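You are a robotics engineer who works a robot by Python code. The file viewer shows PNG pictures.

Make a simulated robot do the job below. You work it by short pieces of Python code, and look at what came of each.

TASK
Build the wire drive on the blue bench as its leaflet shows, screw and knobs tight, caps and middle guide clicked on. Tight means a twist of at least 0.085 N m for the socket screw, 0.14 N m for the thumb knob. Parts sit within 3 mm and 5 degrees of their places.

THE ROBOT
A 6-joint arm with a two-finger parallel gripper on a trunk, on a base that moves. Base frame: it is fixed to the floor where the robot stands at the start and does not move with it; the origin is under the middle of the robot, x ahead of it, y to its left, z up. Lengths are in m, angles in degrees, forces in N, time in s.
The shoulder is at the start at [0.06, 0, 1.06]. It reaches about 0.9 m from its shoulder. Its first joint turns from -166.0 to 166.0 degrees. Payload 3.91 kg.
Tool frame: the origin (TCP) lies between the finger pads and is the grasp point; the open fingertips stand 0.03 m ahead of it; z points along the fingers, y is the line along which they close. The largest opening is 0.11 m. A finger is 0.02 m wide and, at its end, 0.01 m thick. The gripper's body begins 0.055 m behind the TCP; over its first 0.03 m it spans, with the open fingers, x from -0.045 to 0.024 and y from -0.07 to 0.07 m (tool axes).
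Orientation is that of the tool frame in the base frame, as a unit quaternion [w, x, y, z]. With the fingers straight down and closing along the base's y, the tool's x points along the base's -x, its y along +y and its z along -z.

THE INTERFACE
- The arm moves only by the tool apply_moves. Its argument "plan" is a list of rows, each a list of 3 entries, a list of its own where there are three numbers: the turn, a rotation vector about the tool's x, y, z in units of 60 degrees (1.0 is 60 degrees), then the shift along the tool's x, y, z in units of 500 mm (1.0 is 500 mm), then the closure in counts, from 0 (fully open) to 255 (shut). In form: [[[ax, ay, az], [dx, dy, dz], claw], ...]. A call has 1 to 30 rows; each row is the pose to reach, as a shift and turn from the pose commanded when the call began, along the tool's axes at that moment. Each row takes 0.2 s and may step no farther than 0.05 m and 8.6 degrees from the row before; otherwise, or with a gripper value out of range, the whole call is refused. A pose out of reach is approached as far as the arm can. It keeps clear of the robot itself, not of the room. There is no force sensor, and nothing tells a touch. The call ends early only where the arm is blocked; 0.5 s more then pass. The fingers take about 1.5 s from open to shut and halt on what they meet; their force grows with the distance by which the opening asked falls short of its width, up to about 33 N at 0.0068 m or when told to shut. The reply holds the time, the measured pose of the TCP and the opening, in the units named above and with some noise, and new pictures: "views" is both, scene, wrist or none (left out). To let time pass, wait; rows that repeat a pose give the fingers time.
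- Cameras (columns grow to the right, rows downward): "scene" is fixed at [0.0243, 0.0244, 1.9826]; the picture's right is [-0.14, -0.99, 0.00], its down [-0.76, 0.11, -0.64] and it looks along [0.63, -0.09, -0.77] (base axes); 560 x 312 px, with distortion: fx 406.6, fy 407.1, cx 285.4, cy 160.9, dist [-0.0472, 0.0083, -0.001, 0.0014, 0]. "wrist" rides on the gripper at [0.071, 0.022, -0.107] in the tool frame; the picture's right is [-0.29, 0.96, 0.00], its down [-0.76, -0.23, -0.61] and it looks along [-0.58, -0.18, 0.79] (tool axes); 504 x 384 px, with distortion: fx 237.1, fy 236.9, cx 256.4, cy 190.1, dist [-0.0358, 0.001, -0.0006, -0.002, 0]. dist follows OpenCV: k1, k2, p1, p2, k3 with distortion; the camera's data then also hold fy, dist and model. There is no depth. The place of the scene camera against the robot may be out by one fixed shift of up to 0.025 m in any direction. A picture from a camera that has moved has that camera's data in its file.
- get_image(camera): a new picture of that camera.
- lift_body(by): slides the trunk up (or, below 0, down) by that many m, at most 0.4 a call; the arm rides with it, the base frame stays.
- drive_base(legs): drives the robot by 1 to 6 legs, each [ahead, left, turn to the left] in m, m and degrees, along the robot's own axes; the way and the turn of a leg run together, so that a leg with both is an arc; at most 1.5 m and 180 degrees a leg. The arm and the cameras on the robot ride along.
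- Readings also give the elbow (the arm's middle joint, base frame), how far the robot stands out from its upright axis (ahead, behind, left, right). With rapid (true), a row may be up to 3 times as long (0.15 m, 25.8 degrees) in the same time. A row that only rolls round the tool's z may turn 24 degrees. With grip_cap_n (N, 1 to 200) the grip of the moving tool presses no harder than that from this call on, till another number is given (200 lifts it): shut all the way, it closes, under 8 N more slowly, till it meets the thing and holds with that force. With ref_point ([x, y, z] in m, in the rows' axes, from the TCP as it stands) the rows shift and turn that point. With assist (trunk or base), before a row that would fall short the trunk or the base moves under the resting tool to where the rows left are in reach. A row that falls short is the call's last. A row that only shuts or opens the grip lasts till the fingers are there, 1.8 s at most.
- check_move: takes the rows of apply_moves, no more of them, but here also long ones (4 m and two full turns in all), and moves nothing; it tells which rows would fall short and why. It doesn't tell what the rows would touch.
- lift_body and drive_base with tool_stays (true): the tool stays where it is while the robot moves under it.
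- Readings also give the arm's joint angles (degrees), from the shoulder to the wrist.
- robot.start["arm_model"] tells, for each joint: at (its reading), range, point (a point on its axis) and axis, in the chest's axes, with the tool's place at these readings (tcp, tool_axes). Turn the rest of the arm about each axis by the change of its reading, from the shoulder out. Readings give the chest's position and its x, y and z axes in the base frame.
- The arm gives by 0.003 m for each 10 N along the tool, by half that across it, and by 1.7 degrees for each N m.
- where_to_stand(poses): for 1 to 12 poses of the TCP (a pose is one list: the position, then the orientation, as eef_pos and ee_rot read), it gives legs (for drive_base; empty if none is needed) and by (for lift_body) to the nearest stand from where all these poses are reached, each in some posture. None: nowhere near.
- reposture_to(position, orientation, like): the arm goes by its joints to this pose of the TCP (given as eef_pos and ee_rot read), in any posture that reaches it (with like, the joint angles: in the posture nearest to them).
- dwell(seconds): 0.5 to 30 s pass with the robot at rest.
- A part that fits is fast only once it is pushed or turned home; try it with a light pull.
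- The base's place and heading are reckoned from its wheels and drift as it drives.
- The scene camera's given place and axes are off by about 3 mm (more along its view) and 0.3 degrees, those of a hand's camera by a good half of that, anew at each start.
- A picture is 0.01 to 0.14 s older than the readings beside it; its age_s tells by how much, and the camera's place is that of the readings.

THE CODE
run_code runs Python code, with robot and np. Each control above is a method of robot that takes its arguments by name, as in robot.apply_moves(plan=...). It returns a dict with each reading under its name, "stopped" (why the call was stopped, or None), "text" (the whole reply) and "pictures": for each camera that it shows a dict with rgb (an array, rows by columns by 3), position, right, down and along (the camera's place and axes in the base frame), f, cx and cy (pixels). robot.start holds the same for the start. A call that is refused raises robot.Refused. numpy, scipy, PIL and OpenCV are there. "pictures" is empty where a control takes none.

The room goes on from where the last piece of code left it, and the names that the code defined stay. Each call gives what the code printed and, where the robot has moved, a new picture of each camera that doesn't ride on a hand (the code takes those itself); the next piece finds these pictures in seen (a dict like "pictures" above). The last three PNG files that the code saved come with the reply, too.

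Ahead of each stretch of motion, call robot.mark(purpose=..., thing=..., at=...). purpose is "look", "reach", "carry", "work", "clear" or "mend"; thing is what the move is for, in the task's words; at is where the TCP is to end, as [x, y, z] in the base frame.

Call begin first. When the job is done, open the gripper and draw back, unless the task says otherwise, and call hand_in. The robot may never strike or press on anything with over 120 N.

Request:
begin()

```text
The code runs in /workdir/runs/start0.
time: 0.0
eef_pos: [0.3855, -0.1022, 1.1365]
ee_rot: [0.0, 0.0, 1.0, 0.001]
finger_gap: 0.11
joint angles: [17.5, 6.8, 0.0, 92.5, 0.0, 80.7, -17.5]
elbow: [0.074, -0.0047, 1.4256]
trunk travel left (down, up): [-0.5, 0.09]
robot x, y, heading: [0.0009, 0.0001, -0.0]
stands out: [0.433, 0.296, 0.296, 0.296]
chest position: [0.0008, 0.0013, 1.0597]
chest axes: [[1.0, 0.0, -0.0002], [0.0, 1.0, -0.0003], [0.0002, 0.0003, 1.0]]
at 0 s; pictures: scene
```

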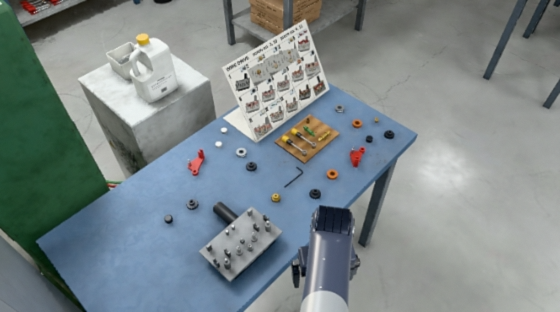

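```python
import numpy as np, cv2, json
from PIL import Image
s=robot.start
print({k:(v if k not in('pictures',) else list(v.keys())) for k,v in s.items()})
r=robot.get_image(camera='scene')
p=r['pictures']['scene']
print({k:v for k,v in p.items() if k!='rgb'})
Image.fromarray(p['rgb']).resize((1680,936),Image.LANCZOS).save('scene.png')
r=robot.get_image(camera='wrist')
p=r['pictures']['wrist']
print({k:v for k,v in p.items() if k!='rgb'})
Image.fromarray(p['rgb']).resize((1512,1152),Image.LANCZOS).save('wrist.png')
```

```text
{'stopped': None, 'text': 'time: 0.0\neef_pos: [0.3855, -0.1022, 1.1365]\nee_rot: [0.0, 0.0, 1.0, 0.001]\nfinger_gap: 0.11\njoint angles: [17.5, 6.8, 0.0, 92.5, 0.0, 80.7, -17.5]\nelbow: [0.074, -0.0047, 1.4256]\ntrunk travel left (down, up): [-0.5, 0.09]\nrobot x, y, heading: [0.0009, 0.0001, -0.0]\nstands out: [0.433, 0.296, 0.296, 0.296]\nchest position: [0.0008, 0.0013, 1.0597]\nchest axes: [[1.0, 0.0, -0.0002], [0.0, 1.0, -0.0003], [0.0002, 0.0003, 1.0]]', 'time': 0.0, 'eef_pos': [0.3855, -0.1022, 1.1365], 'ee_rot': [0.0, 0.0, 1.0, 0.001], 'finger_gap': 0.11, 'joint angles': [17.5, 6.8, 0.0, 92.5, 0.0, 80.7, -17.5], 'elbow': [0.074, -0.0047, 1.4256], 'trunk travel left (down, up)': [-0.5, 0.09], 'robot x, y, heading': [0.0009, 0.0001, -0.0], 'stands out': [0.433, 0.296, 0.296, 0.296], 'chest position': [0.0008, 0.0013, 1.0597], 'chest axes': [[1.0, 0.0, -0.0002], [0.0, 1.0, -0.0003], [0.0002, 0.0003, 1.0]], 'pictures': ['scene', 'wrist'], 'arm_model': {'at': [17.52, 6.79, 0.0, 92.54, 0.0, 80.67, -17.53], 'range': [[-164.0, 164.0], [-84.0, 118.0], [0.0, 0.0], [2.0, 152.0], [-164.0, 164.0], [-115.0, 115.0], [-172.0, 172.0]], 'point': [[0.0598, -0.0002, -0.1655], [0.0597, -0.0003, 0.0002], [0.072, -0.0042, 0.1086], [0.0723, -0.0044, 0.3652], [0.1688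, -0.0349, 0.3182], [0.3838, -0.1027, 0.2812], [0.3838, -0.1027, 0.2112]], 'axis': [[0.0002, 0.0003, -1.0], [0.3011, 0.9536, 0.0003], [0.0, 0.0, 0.0], [0.3011, 0.9536, 0.0003], [0.941, -0.2971, -0.1619], [0.3011, 0.9536, 0.0003], [0.0003, 0.0002, -1.0]], 'slides': [False, False, False, False, False, False, False], 'tcp': [0.3839, -0.1027, 0.0762], 'tool_axes': [[-1.0, -0.0002, -0.0003], [-0.0002, 1.0, 0.0002], [0.0003, 0.0002, -1.0]]}}
{'position': array([0.0243, 0.0244, 1.9826]), 'right': array([-0.1399, -0.9902,  0.    ]), 'down': array([-0.76  ,  0.1074, -0.641 ]), 'along': array([ 0.6347, -0.0897, -0.7676]), 'f': 406.6, 'cx': 285.4, 'cy': 160.9, 'fy': 407.1, 'dist': array([-0.0472,  0.0083, -0.001 ,  0.0014,  0.    ]), 'model': 'radial', 'age_s': 0.112}
{'position': array([ 0.3154, -0.0795,  1.2445]), 'right': array([ 2.886e-01,  9.574e-01, -9.000e-04]), 'down': array([ 0.7602, -0.2286,  0.6081]), 'along': array([ 0.5821, -0.1762, -0.7938]), 'f': 237.1, 'cx': 256.4, 'cy': 190.1, 'fy': 236.9, 'dist': array([-0.0358,  0.001 , -0.0006, -0.002 ,  0.    ]), 'model': 'radial', 'age_s': 0.033}
at 0 s; pictures: scene.png, wrist.png
```

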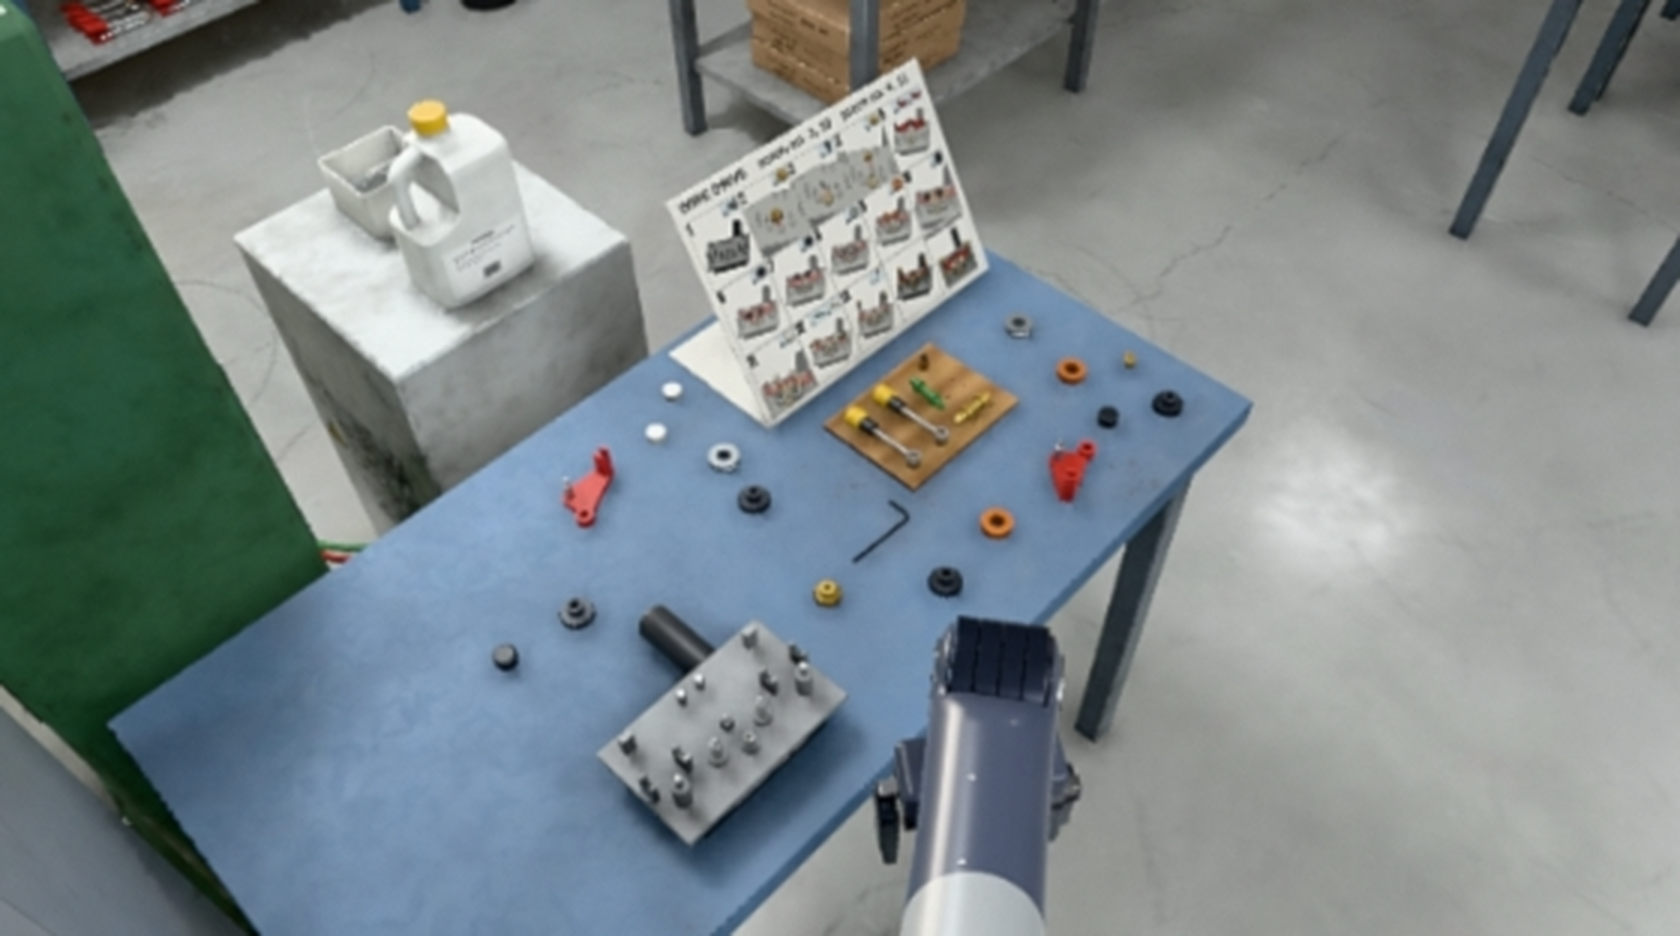

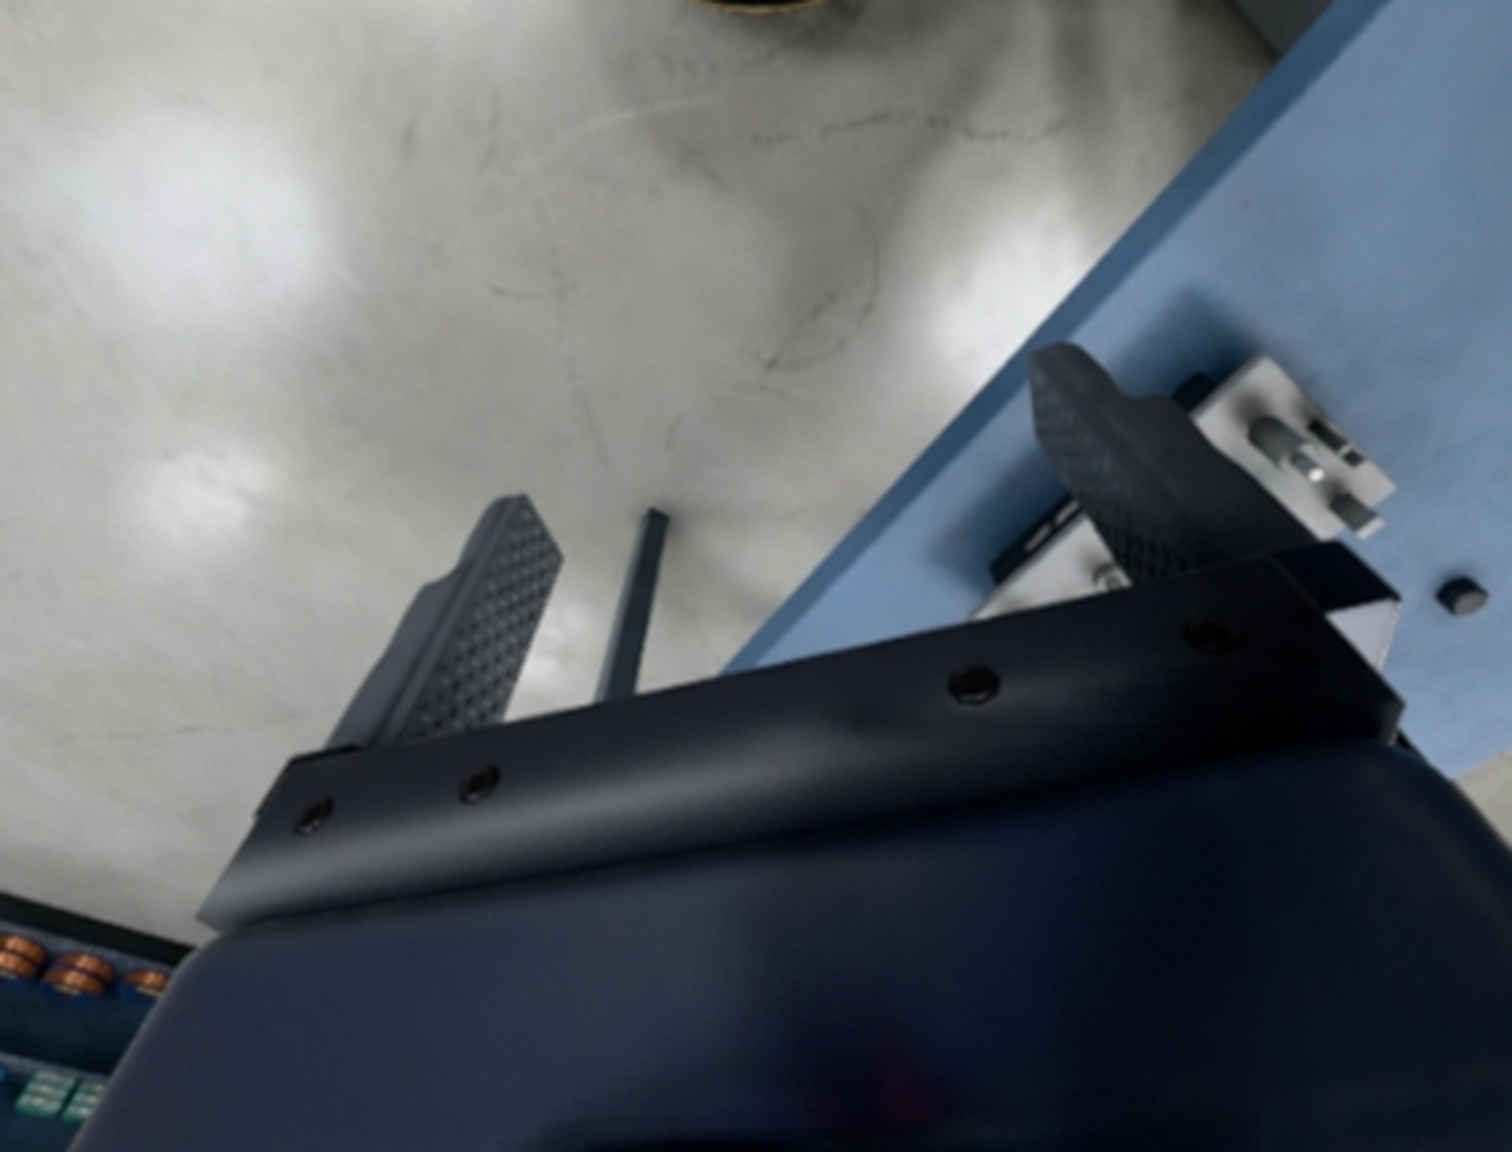

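```python
import os,pickle,time
from scipy.spatial.transform import Rotation as Rot
np.set_printoptions(precision=4,suppress=True,linewidth=160)
def K_of(p): return np.array([[p['f'],0,p['cx']],[0,p.get('fy',p['f']),p['cy']],[0,0,1.]])
def R_of(p):
    M=np.array([p['right'],p['down'],p['along']],float).T
    u,s,vt=np.linalg.svd(M); return u@vt
def ray(p,uv):
    uv=np.array(uv,float).reshape(-1,1,2)
    n=cv2.undistortPointsIter(uv,K_of(p),np.array(p['dist'],float),None,None,(3,50,1e-9)).reshape(-1,2)
    d=(R_of(p)@np.c_[n,np.ones(len(n))].T).T
    d/=np.linalg.norm(d,axis=1)[:,None]
    return d[0] if len(d)==1 else d
def proj(p,X):
    X=np.array(X,float).reshape(-1,3)
    Y=(R_of(p).T@(X-np.array(p['position'])).T).T
    uv,_=cv2.projectPoints(Y,np.zeros(3),np.zeros(3),K_of(p),np.array(p['dist'],float))
    uv=uv.reshape(-1,2)
    return uv[0] if len(uv)==1 else uv
def onz(p,uv,z):
    d=ray(p,uv); o=np.array(p['position'])
    if d.ndim==1: return o+d*(z-o[2])/d[2]
    return o+d*((z-o[2])/d[:,2])[:,None]
def tri(obs):
    A=np.zeros((3,3));b=np.zeros(3)
    for p,uv in obs:
        d=ray(p,uv);o=np.array(p['position']);M=np.eye(3)-np.outer(d,d);A+=M;b+=M@o
    X=np.linalg.solve(A,b)
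    return X,[np.round(proj(p,X)-np.array(uv),1) for p,uv in obs]
def grab(cam,n=6):
    ims=[];ps=[]
    for i in range(n):
        r=robot.get_image(camera=cam);p=r['pictures'][cam];ims.append(p['rgb'].astype(np.float32));ps.append(p)
    q=dict(ps[-1]);q['rgb']=np.mean(ims,0)
    for k in('position','right','down','along'): q[k]=np.mean([x[k] for x in ps],0)
    return q
def u8(a): return np.clip(a,0,255).astype(np.uint8)
def crop(p,box,s,name,grid=0,gamma=1.0,rot=False):
    x0,y0,x1,y1=box
    im=p['rgb'].astype(np.float32)
    if gamma!=1: im=255*(np.clip(im,0,255)/255)**gamma
    M=np.array([[s,0,-(x0)*s],[0,s,-(y0)*s]],float)
    o=u8(cv2.warpAffine(im,M,(int((x1-x0)*s),int((y1-y0)*s)),flags=cv2.INTER_CUBIC))
    if grid:
        for x in range(int(np.ceil(x0/grid))*grid,int(x1),grid):
            X=int((x-x0)*s);cv2.line(o,(X,0),(X,8),(255,255,0),1);cv2.putText(o,str(x),(X+2,20),0,0.45,(255,255,0),1)
        for y in range(int(np.ceil(y0/grid))*grid,int(y1),grid):
            Y=int((y-y0)*s);cv2.line(o,(0,Y),(8,Y),(255,255,0),1);cv2.putText(o,str(y),(10,Y+4),0,0.45,(255,255,0),1)
    if rot: o=o[::-1,::-1]
    if name: Image.fromarray(np.ascontiguousarray(o)).save(name)
    return o
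S0=grab('scene',12);W0=grab('wrist',4)
print(tri([(S0,(505/3-.33,657/3-.33)),(W0,(1463/3-.33,596/3-.33))]))
print(tri([(S0,(692/3-.33,843/3-.33)),(W0,(1263/3-.33,355/3-.33))]))
crop(S0,(210,10,340,150),8,'a.png',10)
crop(S0,(270,95,420,215),9,'b.png',10)
crop(S0,(150,115,300,290),7,'c.png',10)
print(robot.get_image(camera='scene')['text'])
```

```text
(array([0.7549, 0.3014, 0.8713]), [array([-0.3,  0.7]), array([-0.5,  1. ])])
(array([0.4985, 0.1103, 0.9202]), [array([-0.1,  0.6]), array([-0.1,  1.1])])
taken
at 0 s; pictures: a.png, b.png, c.png
```

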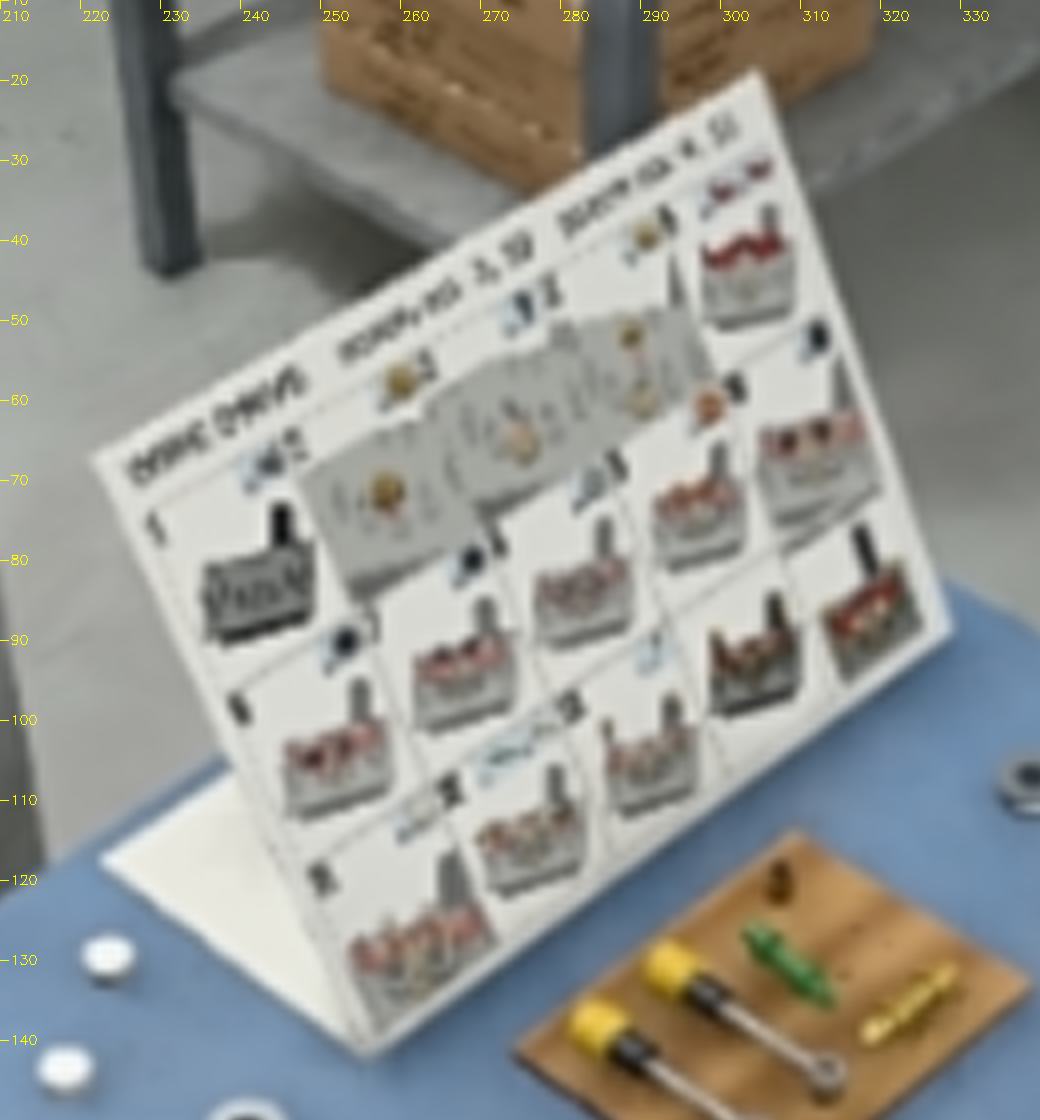

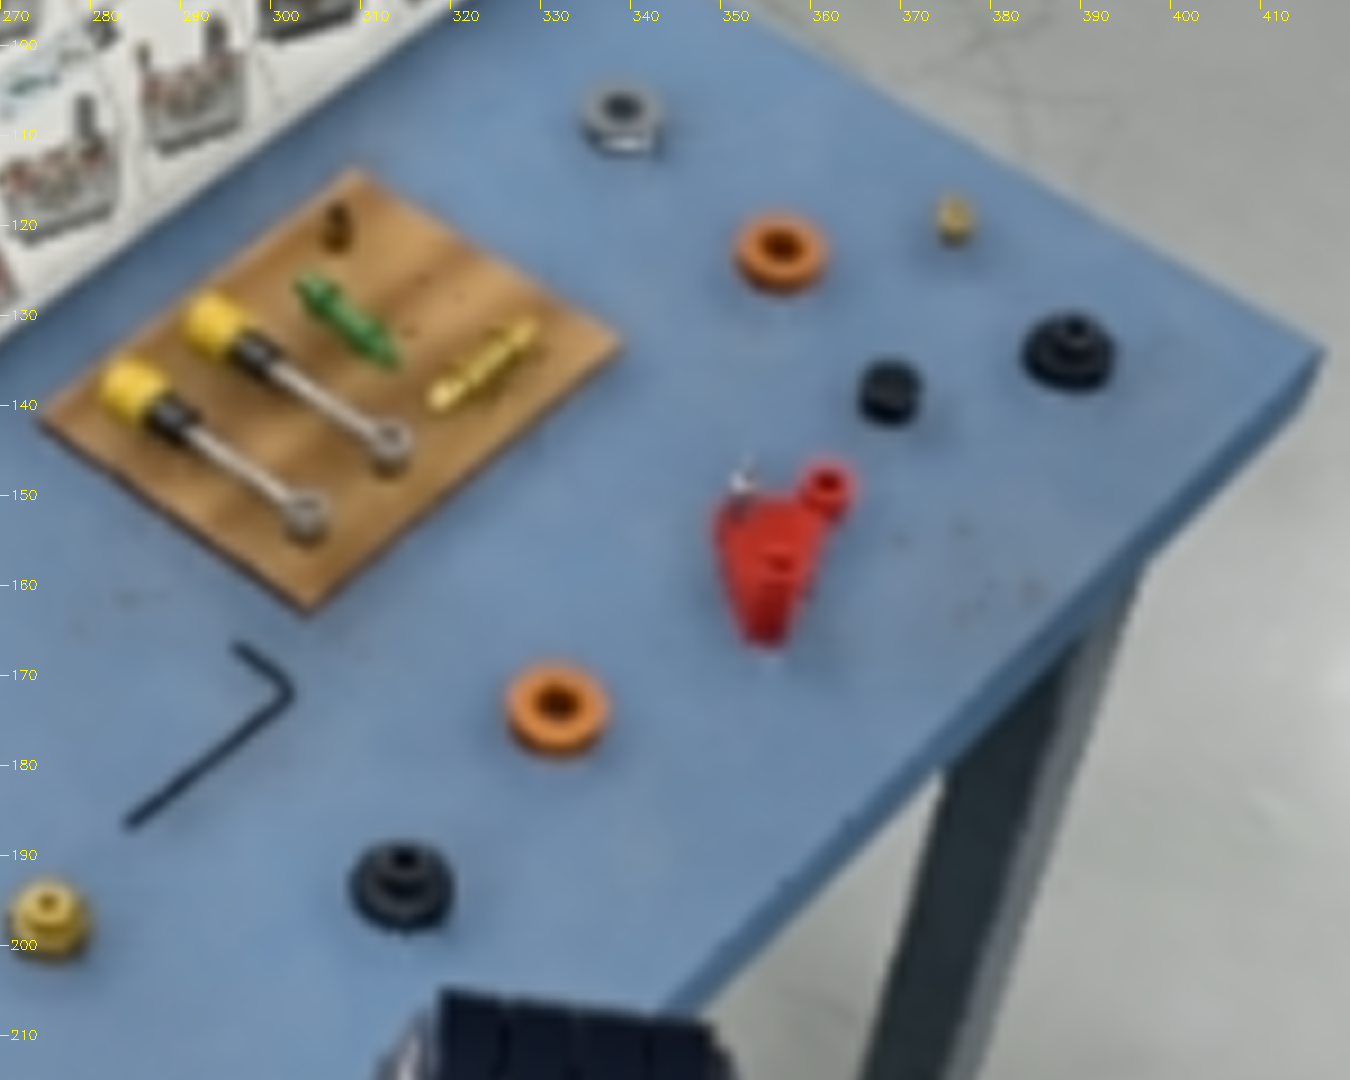

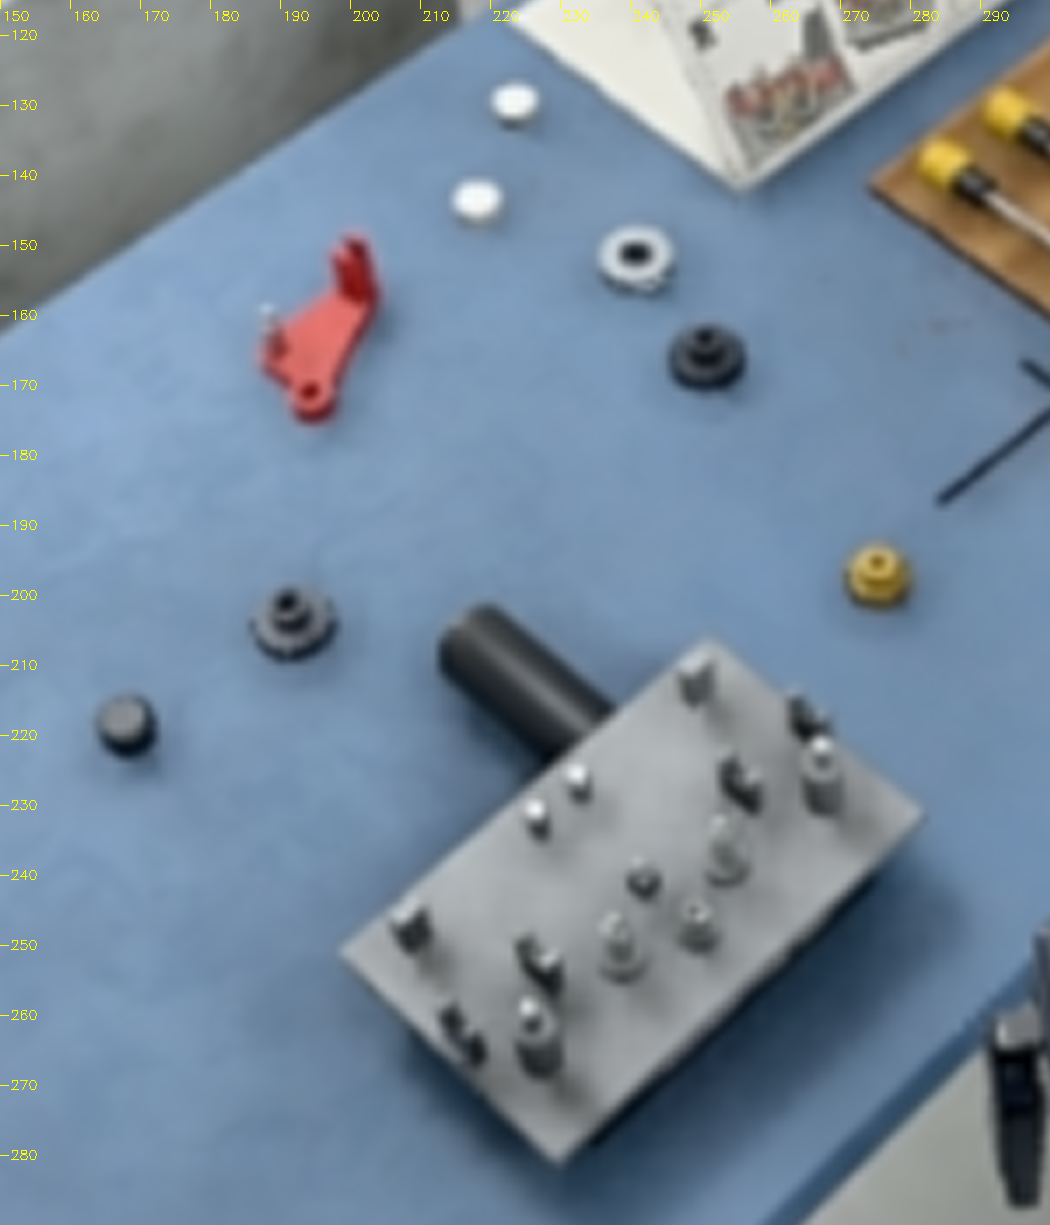

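```python
zb=0.86
pts={'corner_far_r':(417,134),'corner_l':(36.5,241),'corner_far':(328,83),'near_edge':(345,207),'near_edge2':(243,310),'leaf_bl':(255.5,142),'leaf_br':(329,89),'leaf_back':(222,117.5),
'tray1':(274,142),'tray2':(304,163),'tray3':(339,133),'tray4':(309,114),'key1':(284,186.5),'key2':(302.5,171.5),'key3':(296,167),'leg':(364,245)}
for k,v in pts.items(): print(k,onz(S0,v,0.0 if k=='leg' else zb))
parts={'wcap1':(223.5,130),'wcap2':(218,144),'roll1':(241,152),'gear1':(251,166),'armL':(195,165),'gear2':(192,204),'knob1':(168,219),'pinion':(275.5,197.5),'gear3':(315,193.5),'or1':(332,174),'armR':(356,157),'knob2':(369,139),'gear4':(389,134),'or2':(357,123),'thumb':(376,119.5),'roll2':(339,108)}
for k,v in parts.items(): print(k,onz(S0,v,zb+.008))
for v in[(198.5,251),(230,281),(282,231),(251,206.5)]: print(onz(S0,v,0.92))
bl=onz(S0,(255.5,142),zb);br=onz(S0,(329,89),zb);e=(br-bl)/np.linalg.norm(br-bl);print(e,np.degrees(np.arctan2(e[1],e[0])),np.linalg.norm(br-bl))
o=S0['position']
for b,uv in((bl,(221,67)),(br,(305,18.5))):
    d=ray(S0,uv);t=(b-o)@e/(d@e);print(o+t*d,o+t*d-b)
```

```text
corner_far_r [ 1.0145 -0.6234  0.86  ]
corner_l [0.7369 0.7151 0.86  ]
corner_far [ 1.3574 -0.3484  0.86  ]
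near_edge [ 0.7296 -0.2733  0.86  ]
near_edge2 [0.4365 0.085  0.86  ]
leaf_bl [ 1.0594 -0.0088  0.86  ]
leaf_br [ 1.3182 -0.3444  0.86  ]
leaf_back [1.2089 0.1104 0.86  ]
tray1 [ 1.0497 -0.0774  0.86  ]
tray2 [ 0.9335 -0.1714  0.86  ]
tray3 [ 1.0611 -0.3287  0.86  ]
tray4 [ 1.18   -0.2338  0.86  ]
key1 [ 0.8405 -0.0861  0.86  ]
key2 [ 0.8961 -0.1596  0.86  ]
key3 [ 0.9194 -0.1401  0.86  ]
leg [ 1.0149 -0.5467  0.    ]
wcap1 [1.1311 0.1069 0.868 ]
wcap2 [1.0616 0.1302 0.868 ]
roll1 [1.0103 0.0484 0.868 ]
gear1 [0.9397 0.0179 0.868 ]
armL [0.972  0.2149 0.868 ]
gear2 [0.806  0.2247 0.868 ]
knob1 [0.7583 0.3012 0.868 ]
pinion [ 0.7938 -0.0511  0.868 ]
gear3 [ 0.7914 -0.1841  0.868 ]
or1 [ 0.8645 -0.258   0.868 ]
armR [ 0.9284 -0.3602  0.868 ]
knob2 [ 1.0077 -0.4307  0.868 ]
gear4 [ 1.0222 -0.5129  0.868 ]
or2 [ 1.0964 -0.4074  0.868 ]
thumb [ 1.1049 -0.486   0.868 ]
roll2 [ 1.1892 -0.3572  0.868 ]
[0.6028 0.1962 0.92  ]
[0.4994 0.111  0.92  ]
[ 0.6351 -0.0516  0.92  ]
[0.7348 0.0323 0.92  ]
[ 0.6107 -0.7919  0.    ] -52.36323161315483 0.4238155523088495
[1.1797 0.084  1.1235] [0.1204 0.0928 0.2635]
[ 1.4376 -0.2523  1.1262] [0.1195 0.0921 0.2662]
at 0 s; pictures: none, as the robot has not moved
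```

```python
def Rdown(yaw):  # yaw=0: start orientation (camera toward -x, closing along y)
    return Rot.from_euler('z',yaw,degrees=True)*Rot.from_quat([0,1,0,0])
def q_of(R):
    x,y,z,w=R.as_quat(); return [float(w),float(x),float(y),float(z)]
def R_q(q): return Rot.from_quat([q[1],q[2],q[3],q[0]])
def P(p,R): return [float(a) for a in p]+q_of(R)
R38=Rdown(38)
for name,ps in {'cap':[(1.131,.107,.895)],'all':[(1.131,.107,.895),(1.131,.107,.98),(.758,.301,.895),(1.105,-.486,.895),(1.189,-.357,.895),(.55,.15,.96),(.55,.15,1.1),(.68,0,.96)]}.items():
    try:
        r=robot.where_to_stand(poses=[P(p,R38) for p in ps]);print(name,r['text'])
    except Exception as ex: print(ex)
print([x for x in dir(robot) if not x.startswith('_')])
```

```text
cap legs: [[0.675, -0.225, 0.0], [0.0, 0.0, 30.0]]
by: -0.2
all legs: [[0.675, -0.225, 0.0], [0.0, 0.0, 30.0]]
by: -0.2
['Refused', 'start']
at 0 s; pictures: scene
```

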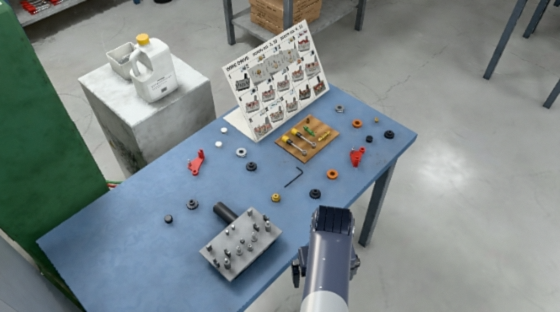

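```python
am=robot.start['arm_model']
q0=np.array(am['at']);JP=np.array(am['point']);JA=np.array(am['axis']);JR=np.array(am['range'])
Rt0=np.array(am['tool_axes']).T; pt0=np.array(am['tcp'])
IDX=[0,1,3,4,5,6]
def fk(q,full=False):
    R=np.eye(3);t=np.zeros(3);pts=[]
    for i in IDX:
        pts.append(R@JP[i]+t)
        Ri=Rot.from_rotvec(JA[i]/np.linalg.norm(JA[i])*np.radians(q[i]-q0[i])).as_matrix()
        t=R@(JP[i]-Ri@JP[i])+t;R=R@Ri
    return (R@pt0+t,R@Rt0,pts) if full else (R@pt0+t,R@Rt0)
from scipy.optimize import least_squares
def ik(p,R,base,seed=None):
    # base=(x,y,heading,chest z)
    Rb=Rot.from_euler('z',base[2],degrees=True)
    pl=Rb.inv().apply(np.array(p)-np.array([base[0],base[1],base[3]]));Rl=(Rb.inv()*R).as_matrix()
    seed=q0.copy() if seed is None else np.array(seed,float)
    def f(x):
        q=np.zeros(7);q[IDX]=x;a,b=fk(q)
        return np.r_[(a-pl)*10,Rot.from_matrix(b@Rl.T).as_rotvec()]
    s=least_squares(f,np.clip(seed[IDX],JR[IDX,0]+.1,JR[IDX,1]-.1),bounds=(JR[IDX,0],JR[IDX,1]))
    q=np.zeros(7);q[IDX]=s.x
    return np.round(q,1),round(float(np.linalg.norm(s.fun)),4)
# bench edge direction from scene picture
A=onz(S0,(417,134),zb);B=onz(S0,(36.5,241),zb);C=onz(S0,(328,83),zb)
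print(np.degrees(np.arctan2(*(B-C)[[1,0]]))-90,np.degrees(np.arctan2(*(C-A)[[1,0]])))
H=39.0
nn=np.array([np.cos(np.radians(H)),np.sin(np.radians(H)),0]);vv=np.array([-nn[1],nn[0],0])
def uv2(u,v,z=0): return u*nn+v*vv+np.array([0,0,z])
for k,v in list(pts.items())+list(parts.items()):
    X=onz(S0,v,0 if k=='leg' else zb+(.008 if k in parts else 0));print(k,round(X@nn,3),round(X@vv,3))
for u in(.08,.15,.2,.25):
    b=uv2(u,-.62);base=(b[0],b[1],H,1.10)
    print(u,[ (k,ik(onz(S0,parts[k],.868)+[0,0,.025],Rdown(H),base)[1]) for k in('wcap1','wcap2','armL','knob1','roll2','thumb')])
```

```text
30.261861197504615 38.731630431036095
corner_far_r 0.396 -1.123
corner_l 1.023 0.092
corner_far 0.836 -1.125
near_edge 0.395 -0.672
near_edge2 0.393 -0.209
leaf_bl 0.818 -0.674
leaf_br 0.808 -1.097
leaf_back 1.009 -0.675
tray1 0.767 -0.721
tray2 0.618 -0.721
tray3 0.618 -0.923
tray4 0.77 -0.924
key1 0.599 -0.596
key2 0.596 -0.688
key3 0.626 -0.687
leg 0.445 -1.064
wcap1 0.946 -0.629
wcap2 0.907 -0.567
roll1 0.816 -0.598
gear1 0.742 -0.577
armL 0.891 -0.445
gear2 0.768 -0.333
knob1 0.779 -0.243
pinion 0.585 -0.539
gear3 0.499 -0.641
or1 0.509 -0.745
armR 0.495 -0.864
knob2 0.512 -0.969
gear4 0.472 -1.042
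or2 0.596 -1.007
thumb 0.553 -1.073
roll2 0.699 -1.026
0.08 [('wcap1', 0.4856), ('wcap2', 0.3114), ('armL', 0.321), ('knob1', 0.1908), ('roll2', 0.0), ('thumb', 0.0)]
0.15 [('wcap1', 0.166), ('wcap2', 0.0018), ('armL', 0.0191), ('knob1', 0.0), ('roll2', 0.0), ('thumb', 0.0)]
0.2 [('wcap1', 0.0), ('wcap2', 0.0), ('armL', 0.0), ('knob1', 0.0), ('roll2', 0.0), ('thumb', 0.0)]
0.25 [('wcap1', 0.0), ('wcap2', 0.0), ('armL', 0.0), ('knob1', 0.0), ('roll2', 0.0), ('thumb', 0.0)]
at 0 s; pictures: none, as the robot has not moved
```

```python
ps=[robot.get_image(camera='wrist') for i in range(12)]
print(ps[0].keys())
pp=np.array([r['pictures']['wrist']['position'] for r in ps]);print(pp.mean(0),pp.std(0))
aa=np.array([r['pictures']['wrist']['along'] for r in ps]);print(aa.mean(0),aa.std(0))
ps=[robot.get_image(camera='scene') for i in range(6)]
pp=np.array([r['pictures']['scene']['position'] for r in ps]);print(pp.mean(0),pp.std(0))
print(robot.check_move(plan=[[[0,0,-1.5],[0,0,0],0]])['text'])
```

```text
dict_keys(['stopped', 'text', 'taken', 'pictures'])
[ 0.3154 -0.0795  1.2445] [0. 0. 0.]
[ 0.5821 -0.1762 -0.7938] [0. 0. 0.]
[0.0243 0.0244 1.9826] [0. 0. 0.]
every row is in reach
at 0 s; pictures: scene
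```

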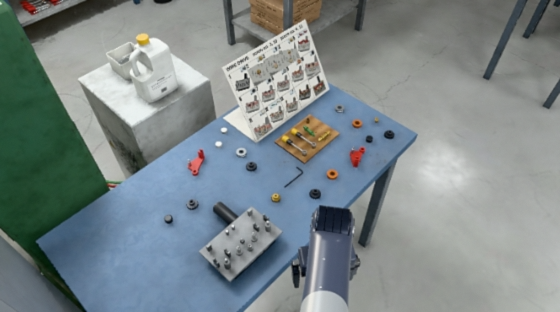

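```python
class St: pass
st=St(); st.p=np.array(robot.start['eef_pos']); st.R=Rdown(0); st.c=0; st.last=robot.start; st.log=[]
def claw(gap): return int(round(np.clip(255*(1-gap/0.11),0,255)))
def interp(wps,step=0.04,ang=8.0,p=None,R=None,c=None):
    # wps: list of dict(p,R,c,step,ang,hold,n)
    p=st.p.copy() if p is None else p;R=st.R if R is None else R;c=st.c if c is None else c
    out=[]
    for w in wps:
        p1=np.array(w.get('p',p),float);R1=w.get('R',R);c1=w.get('c',c)
        rv=(R.inv()*R1).as_rotvec();a=np.degrees(np.linalg.norm(rv));d=np.linalg.norm(p1-p)
        n=max(1,int(np.ceil(d/w.get('step',step)-1e-6)),int(np.ceil(a/w.get('ang',ang)-1e-6)),w.get('n',1))
        for i in range(1,n+1):
            t=i/n
            out.append((p+(p1-p)*t,R*Rot.from_rotvec(rv*t),c1 if w.get('cnow',True) else c+(c1-c)*t))
        for i in range(w.get('hold',0)): out.append(out[-1])
        p,R,c=p1,R1,c1
    return out
def rows_of(poses):
    rows=[];prev=np.zeros(3)
    for p,R,c in poses:
        rv=(st.R.inv()*R).as_rotvec()
        a=np.linalg.norm(rv)
        if a>1e-6:
            alt=rv*(1-2*np.pi/a)
            if np.linalg.norm(alt-prev)<np.linalg.norm(rv-prev): rv=alt
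        prev=rv
        rows.append([[float(x) for x in np.degrees(rv)/60],[float(x) for x in st.R.inv().apply(p-st.p)/0.5],int(round(c))])
    return rows
def report(r):
    pe=np.array(r['eef_pos']);Re=R_q(r['ee_rot'])
    print('t',r['time'],'pos',pe,'err mm',np.round((pe-st.p)*1e3,1),'rot err',np.round(np.degrees((Re*st.R.inv()).as_rotvec()),2),'gap',r['finger_gap'],'q',r['joint angles'],'STOP:'+str(r['stopped']) if r['stopped'] else '')
def run(poses,quiet=False,**kw):
    r=None
    while poses:
        ch,poses=poses[:30],poses[30:]
        r=robot.apply_moves(plan=rows_of(ch),**kw)
        st.p,st.R,st.c=ch[-1][0].copy(),ch[-1][1],ch[-1][2];st.last=r
        st.log.append((st.p.copy(),st.R,st.c,np.array(r['eef_pos']),R_q(r['ee_rot']),r['finger_gap'],r['time']))
        if r['stopped']:
            print('!!!',r['text']);break
    if not quiet: report(r)
    return r
def go(*wps,step=0.04,ang=8.0,**kw): return run(interp(wps,step,ang),**kw)
def chk(*wps):
    poses=interp(wps,4,170);return robot.check_move(plan=rows_of(poses))['text']
def mark(purpose,thing,at): robot.mark(purpose=purpose,thing=thing,at=[float(x) for x in at])
def show(p,name,s=3,gamma=1.0,rot=False,grid=20): crop(p,(0,0,p['rgb'].shape[1],p['rgb'].shape[0]),s,name,grid,gamma,rot)
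mark('look','room between trunk and bench',st.p)
r=go(dict(R=Rdown(72),ang=24))
W1=grab('wrist',3);show(W1,'a.png',gamma=.8)
print(r['text'])
```

```text
t 1.1 pos [ 0.3851 -0.1022  1.1364] err mm [-0.4  0.  -0.1] rot err [ 0.07 -0.09  0.43] gap 0.11 q [17.6, 6.8, 0.0, 92.6, 0.0, 80.7, -90.0] 
time: 1.1
eef_pos: [0.3851, -0.1022, 1.1364]
ee_rot: [0.001, -0.591, 0.807, 0.0]
finger_gap: 0.11
joint angles: [17.6, 6.8, 0.0, 92.6, 0.0, 80.7, -90.0]
elbow: [0.0711, -0.0055, 1.4241]
joints allow a turn about the tool's z of: [260.0, -80.0]
trunk travel left (down, up): [-0.5, 0.09]
robot x, y, heading: [0.0009, 0.0001, -0.0]
stands out: [0.454, 0.296, 0.296, 0.296]
chest position: [0.0008, 0.0013, 1.0597]
chest axes: [[1.0, 0.0, -0.0003], [0.0, 1.0, -0.0003], [0.0003, 0.0003, 1.0]]
at 1 s; pictures: scene, a.png
```

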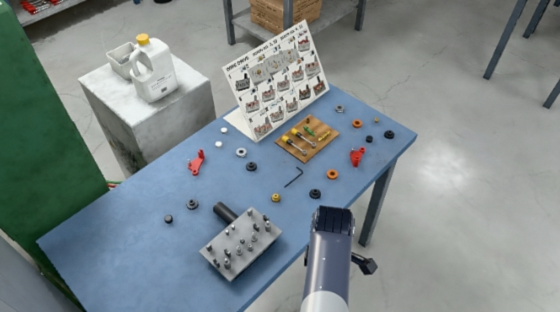

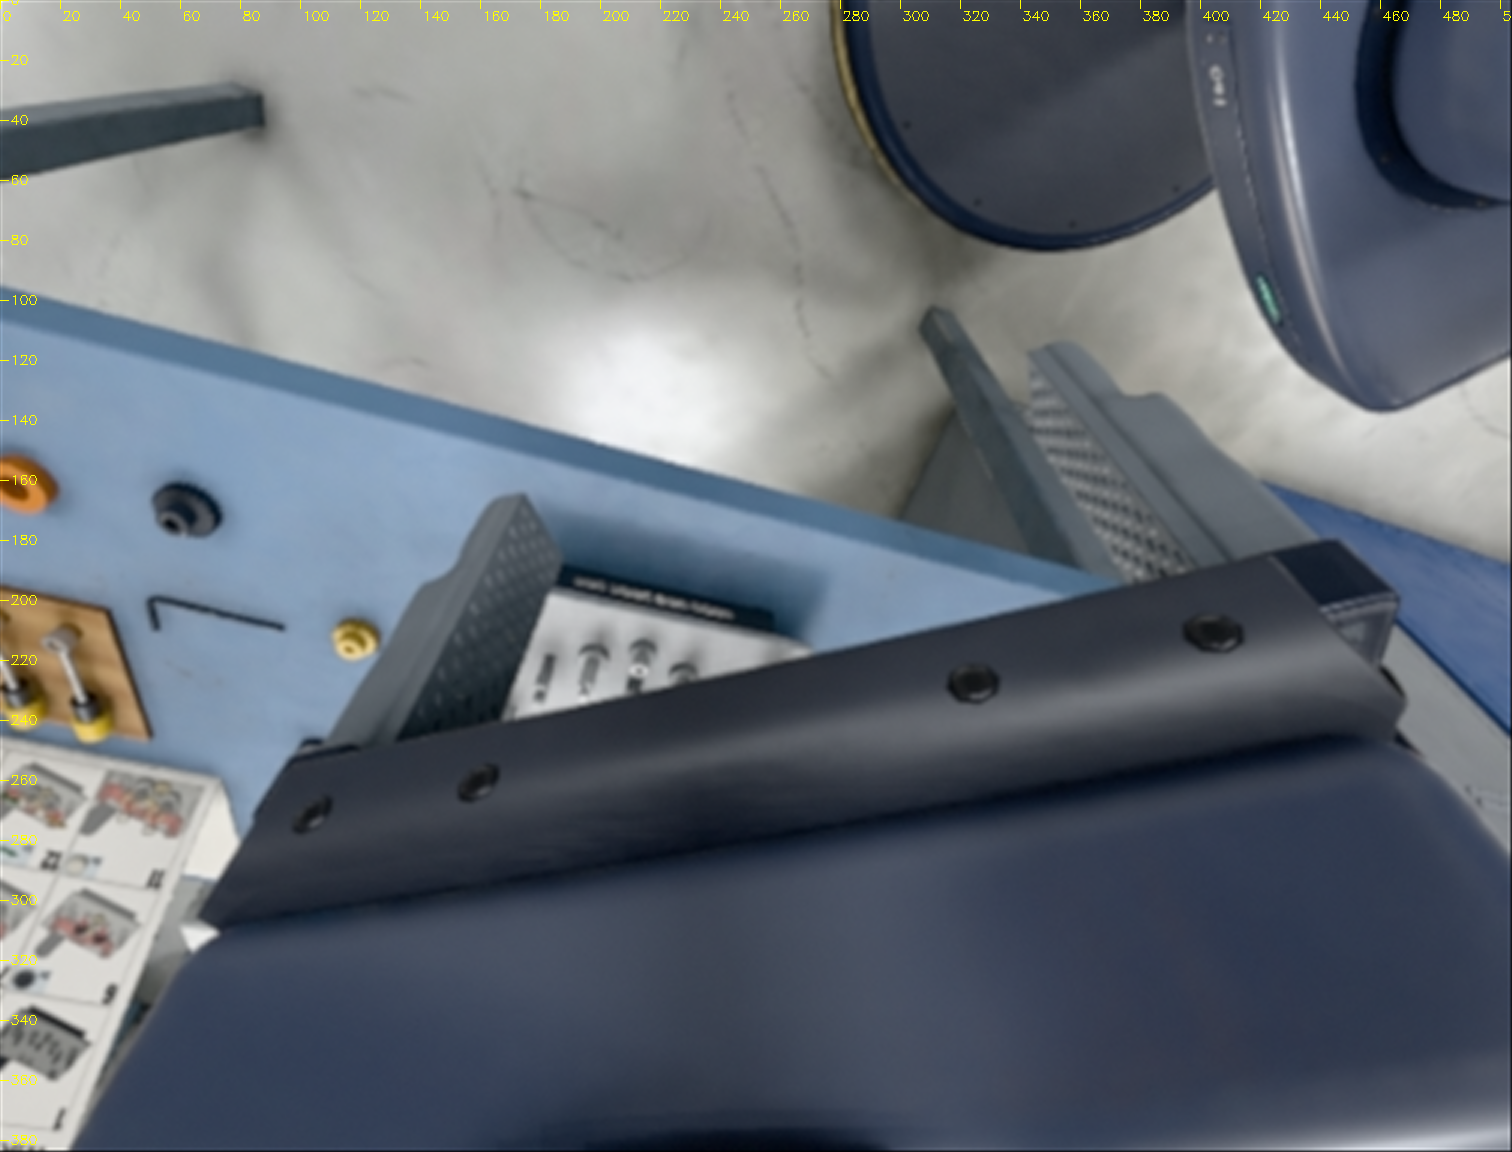

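```python
for z in(.6,.75,.85,.9):
    print(z);print(onz(W1,[(395,5),(401,62),(420,105),(440,127),(460,137),(502,120),(452,20),(470,62),(490,69)],z)[:,:2].T)
print(onz(W1,[(277,5),(300,62),(350,83),(403,62)],.25))
print('leg',onz(W1,[(87,36),(311,104)],0)@np.c_[nn,vv])
print(tri([(S0,(284,186.5)),(W1,(94,209))]),tri([(S0,(302.5,171.5)),(W1,(50.5,200))]),tri([(S0,(274,142)),(W1,(50,246))]),tri([(S0,(304,163)),(W1,(37,203))]))
for z in (.85,.86):print(onz(W1,[(0,106),(200,158),(340,195)],z)@np.c_[nn,vv])
```

```text
0.6
[[ 0.0799  0.1008  0.0849  0.0488  0.0017 -0.1141 -0.0246 -0.0491 -0.0928]
 [-0.0061  0.1169  0.2548  0.3552  0.4243  0.4369  0.0935  0.2136  0.2607]]
0.75
[[ 0.1412  0.1572  0.145   0.1173  0.0812 -0.0076  0.0611  0.0422  0.0087]
 [-0.0428  0.0515  0.1573  0.2343  0.2873  0.2969  0.0336  0.1257  0.1618]]
0.85
[[ 0.182   0.1948  0.1851  0.163   0.1342  0.0634  0.1181  0.1031  0.0764]
 [-0.0673  0.008   0.0923  0.1537  0.196   0.2036 -0.0064  0.0671  0.0959]]
0.9
[[ 0.2025  0.2136  0.2051  0.1858  0.1607  0.0989  0.1467  0.1335  0.1102]
 [-0.0795 -0.0138  0.0598  0.1134  0.1503  0.157  -0.0263  0.0378  0.0629]]
[[ 0.2715 -0.1413  0.25  ]
 [ 0.2917  0.0553  0.25  ]
 [ 0.1624  0.2327  0.25  ]
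 [-0.0374  0.2738  0.25  ]]
leg [[ 0.4519 -1.0484]
 [ 0.4525  0.041 ]]
(array([ 0.8399, -0.0831,  0.8567]), [array([-0.8,  0.8]), array([-2.1, -0. ])]) (array([ 0.8946, -0.1551,  0.8583]), [array([-1.2,  0.8]), array([-2.9, -0.5])]) (array([ 1.0475, -0.0748,  0.8604]), [array([-0.6,  0.4]), array([-1.4, -0.1])]) (array([ 0.9371, -0.1681,  0.8527]), [array([-1.1,  0.6]), array([-2.6, -0.5])])
[[ 0.4023 -0.7251]
 [ 0.4082 -0.3813]
 [ 0.4135 -0.0818]]
[[ 0.3962 -0.7154]
 [ 0.402  -0.3803]
 [ 0.4071 -0.0884]]
at 1 s; pictures: none, as the robot has not moved
```

```python
tgt=uv2(.165,-.60);th=np.radians(38.5)
V=np.array([[np.sin(th),-(1-np.cos(th))],[1-np.cos(th),np.sin(th)]])/th
leg=np.linalg.solve(V,tgt[:2]);print(tgt,leg)
Rz=Rot.from_euler('z',th)
mark('reach','stand at the blue bench',tgt+Rz.apply(st.p))
b0=np.array(st.last['robot x, y, heading'])
r=robot.drive_base(legs=[[float(leg[0]),float(leg[1]),38.5]])
print(r['text'])
S1=grab('scene',8);show(S1,'a.png');print({k:v for k,v in S1.items() if k!='rgb'})
W2=grab('wrist',3);show(W2,'b.png')
```

```text
[ 0.5058 -0.3624  0.    ] [ 0.3649 -0.5187]
time: 4.7
eef_pos: [0.859, -0.1913, 1.1359]
ee_rot: [0.0, 0.826, -0.563, 0.0]
finger_gap: 0.11
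joint angles: [17.6, 6.7, 0.0, 92.6, 0.0, 80.7, -89.7]
elbow: [0.5548, -0.3129, 1.4257]
trunk travel left (down, up): [-0.5, 0.09]
robot x, y, heading: [0.5015, -0.359, 39.5]
stands out: [0.454, 0.296, 0.296, 0.296]
chest position: [0.4976, -0.3554, 1.0595]
chest axes: [[0.7721, 0.6355, -0.0001], [-0.6355, 0.7721, -0.0004], [-0.0002, 0.0004, 1.0]]
{'position': array([0.0244, 0.0244, 1.9826]), 'right': array([-0.1399, -0.9902,  0.    ]), 'down': array([-0.76  ,  0.1074, -0.641 ]), 'along': array([ 0.6347, -0.0897, -0.7676]), 'f': 406.6, 'cx': 285.4, 'cy': 160.9, 'fy': 407.1, 'dist': array([-0.0472,  0.0083, -0.001 ,  0.0014,  0.    ]), 'model': 'radial', 'age_s': 0.089}
at 5 s; pictures: scene, a.png, b.png
```

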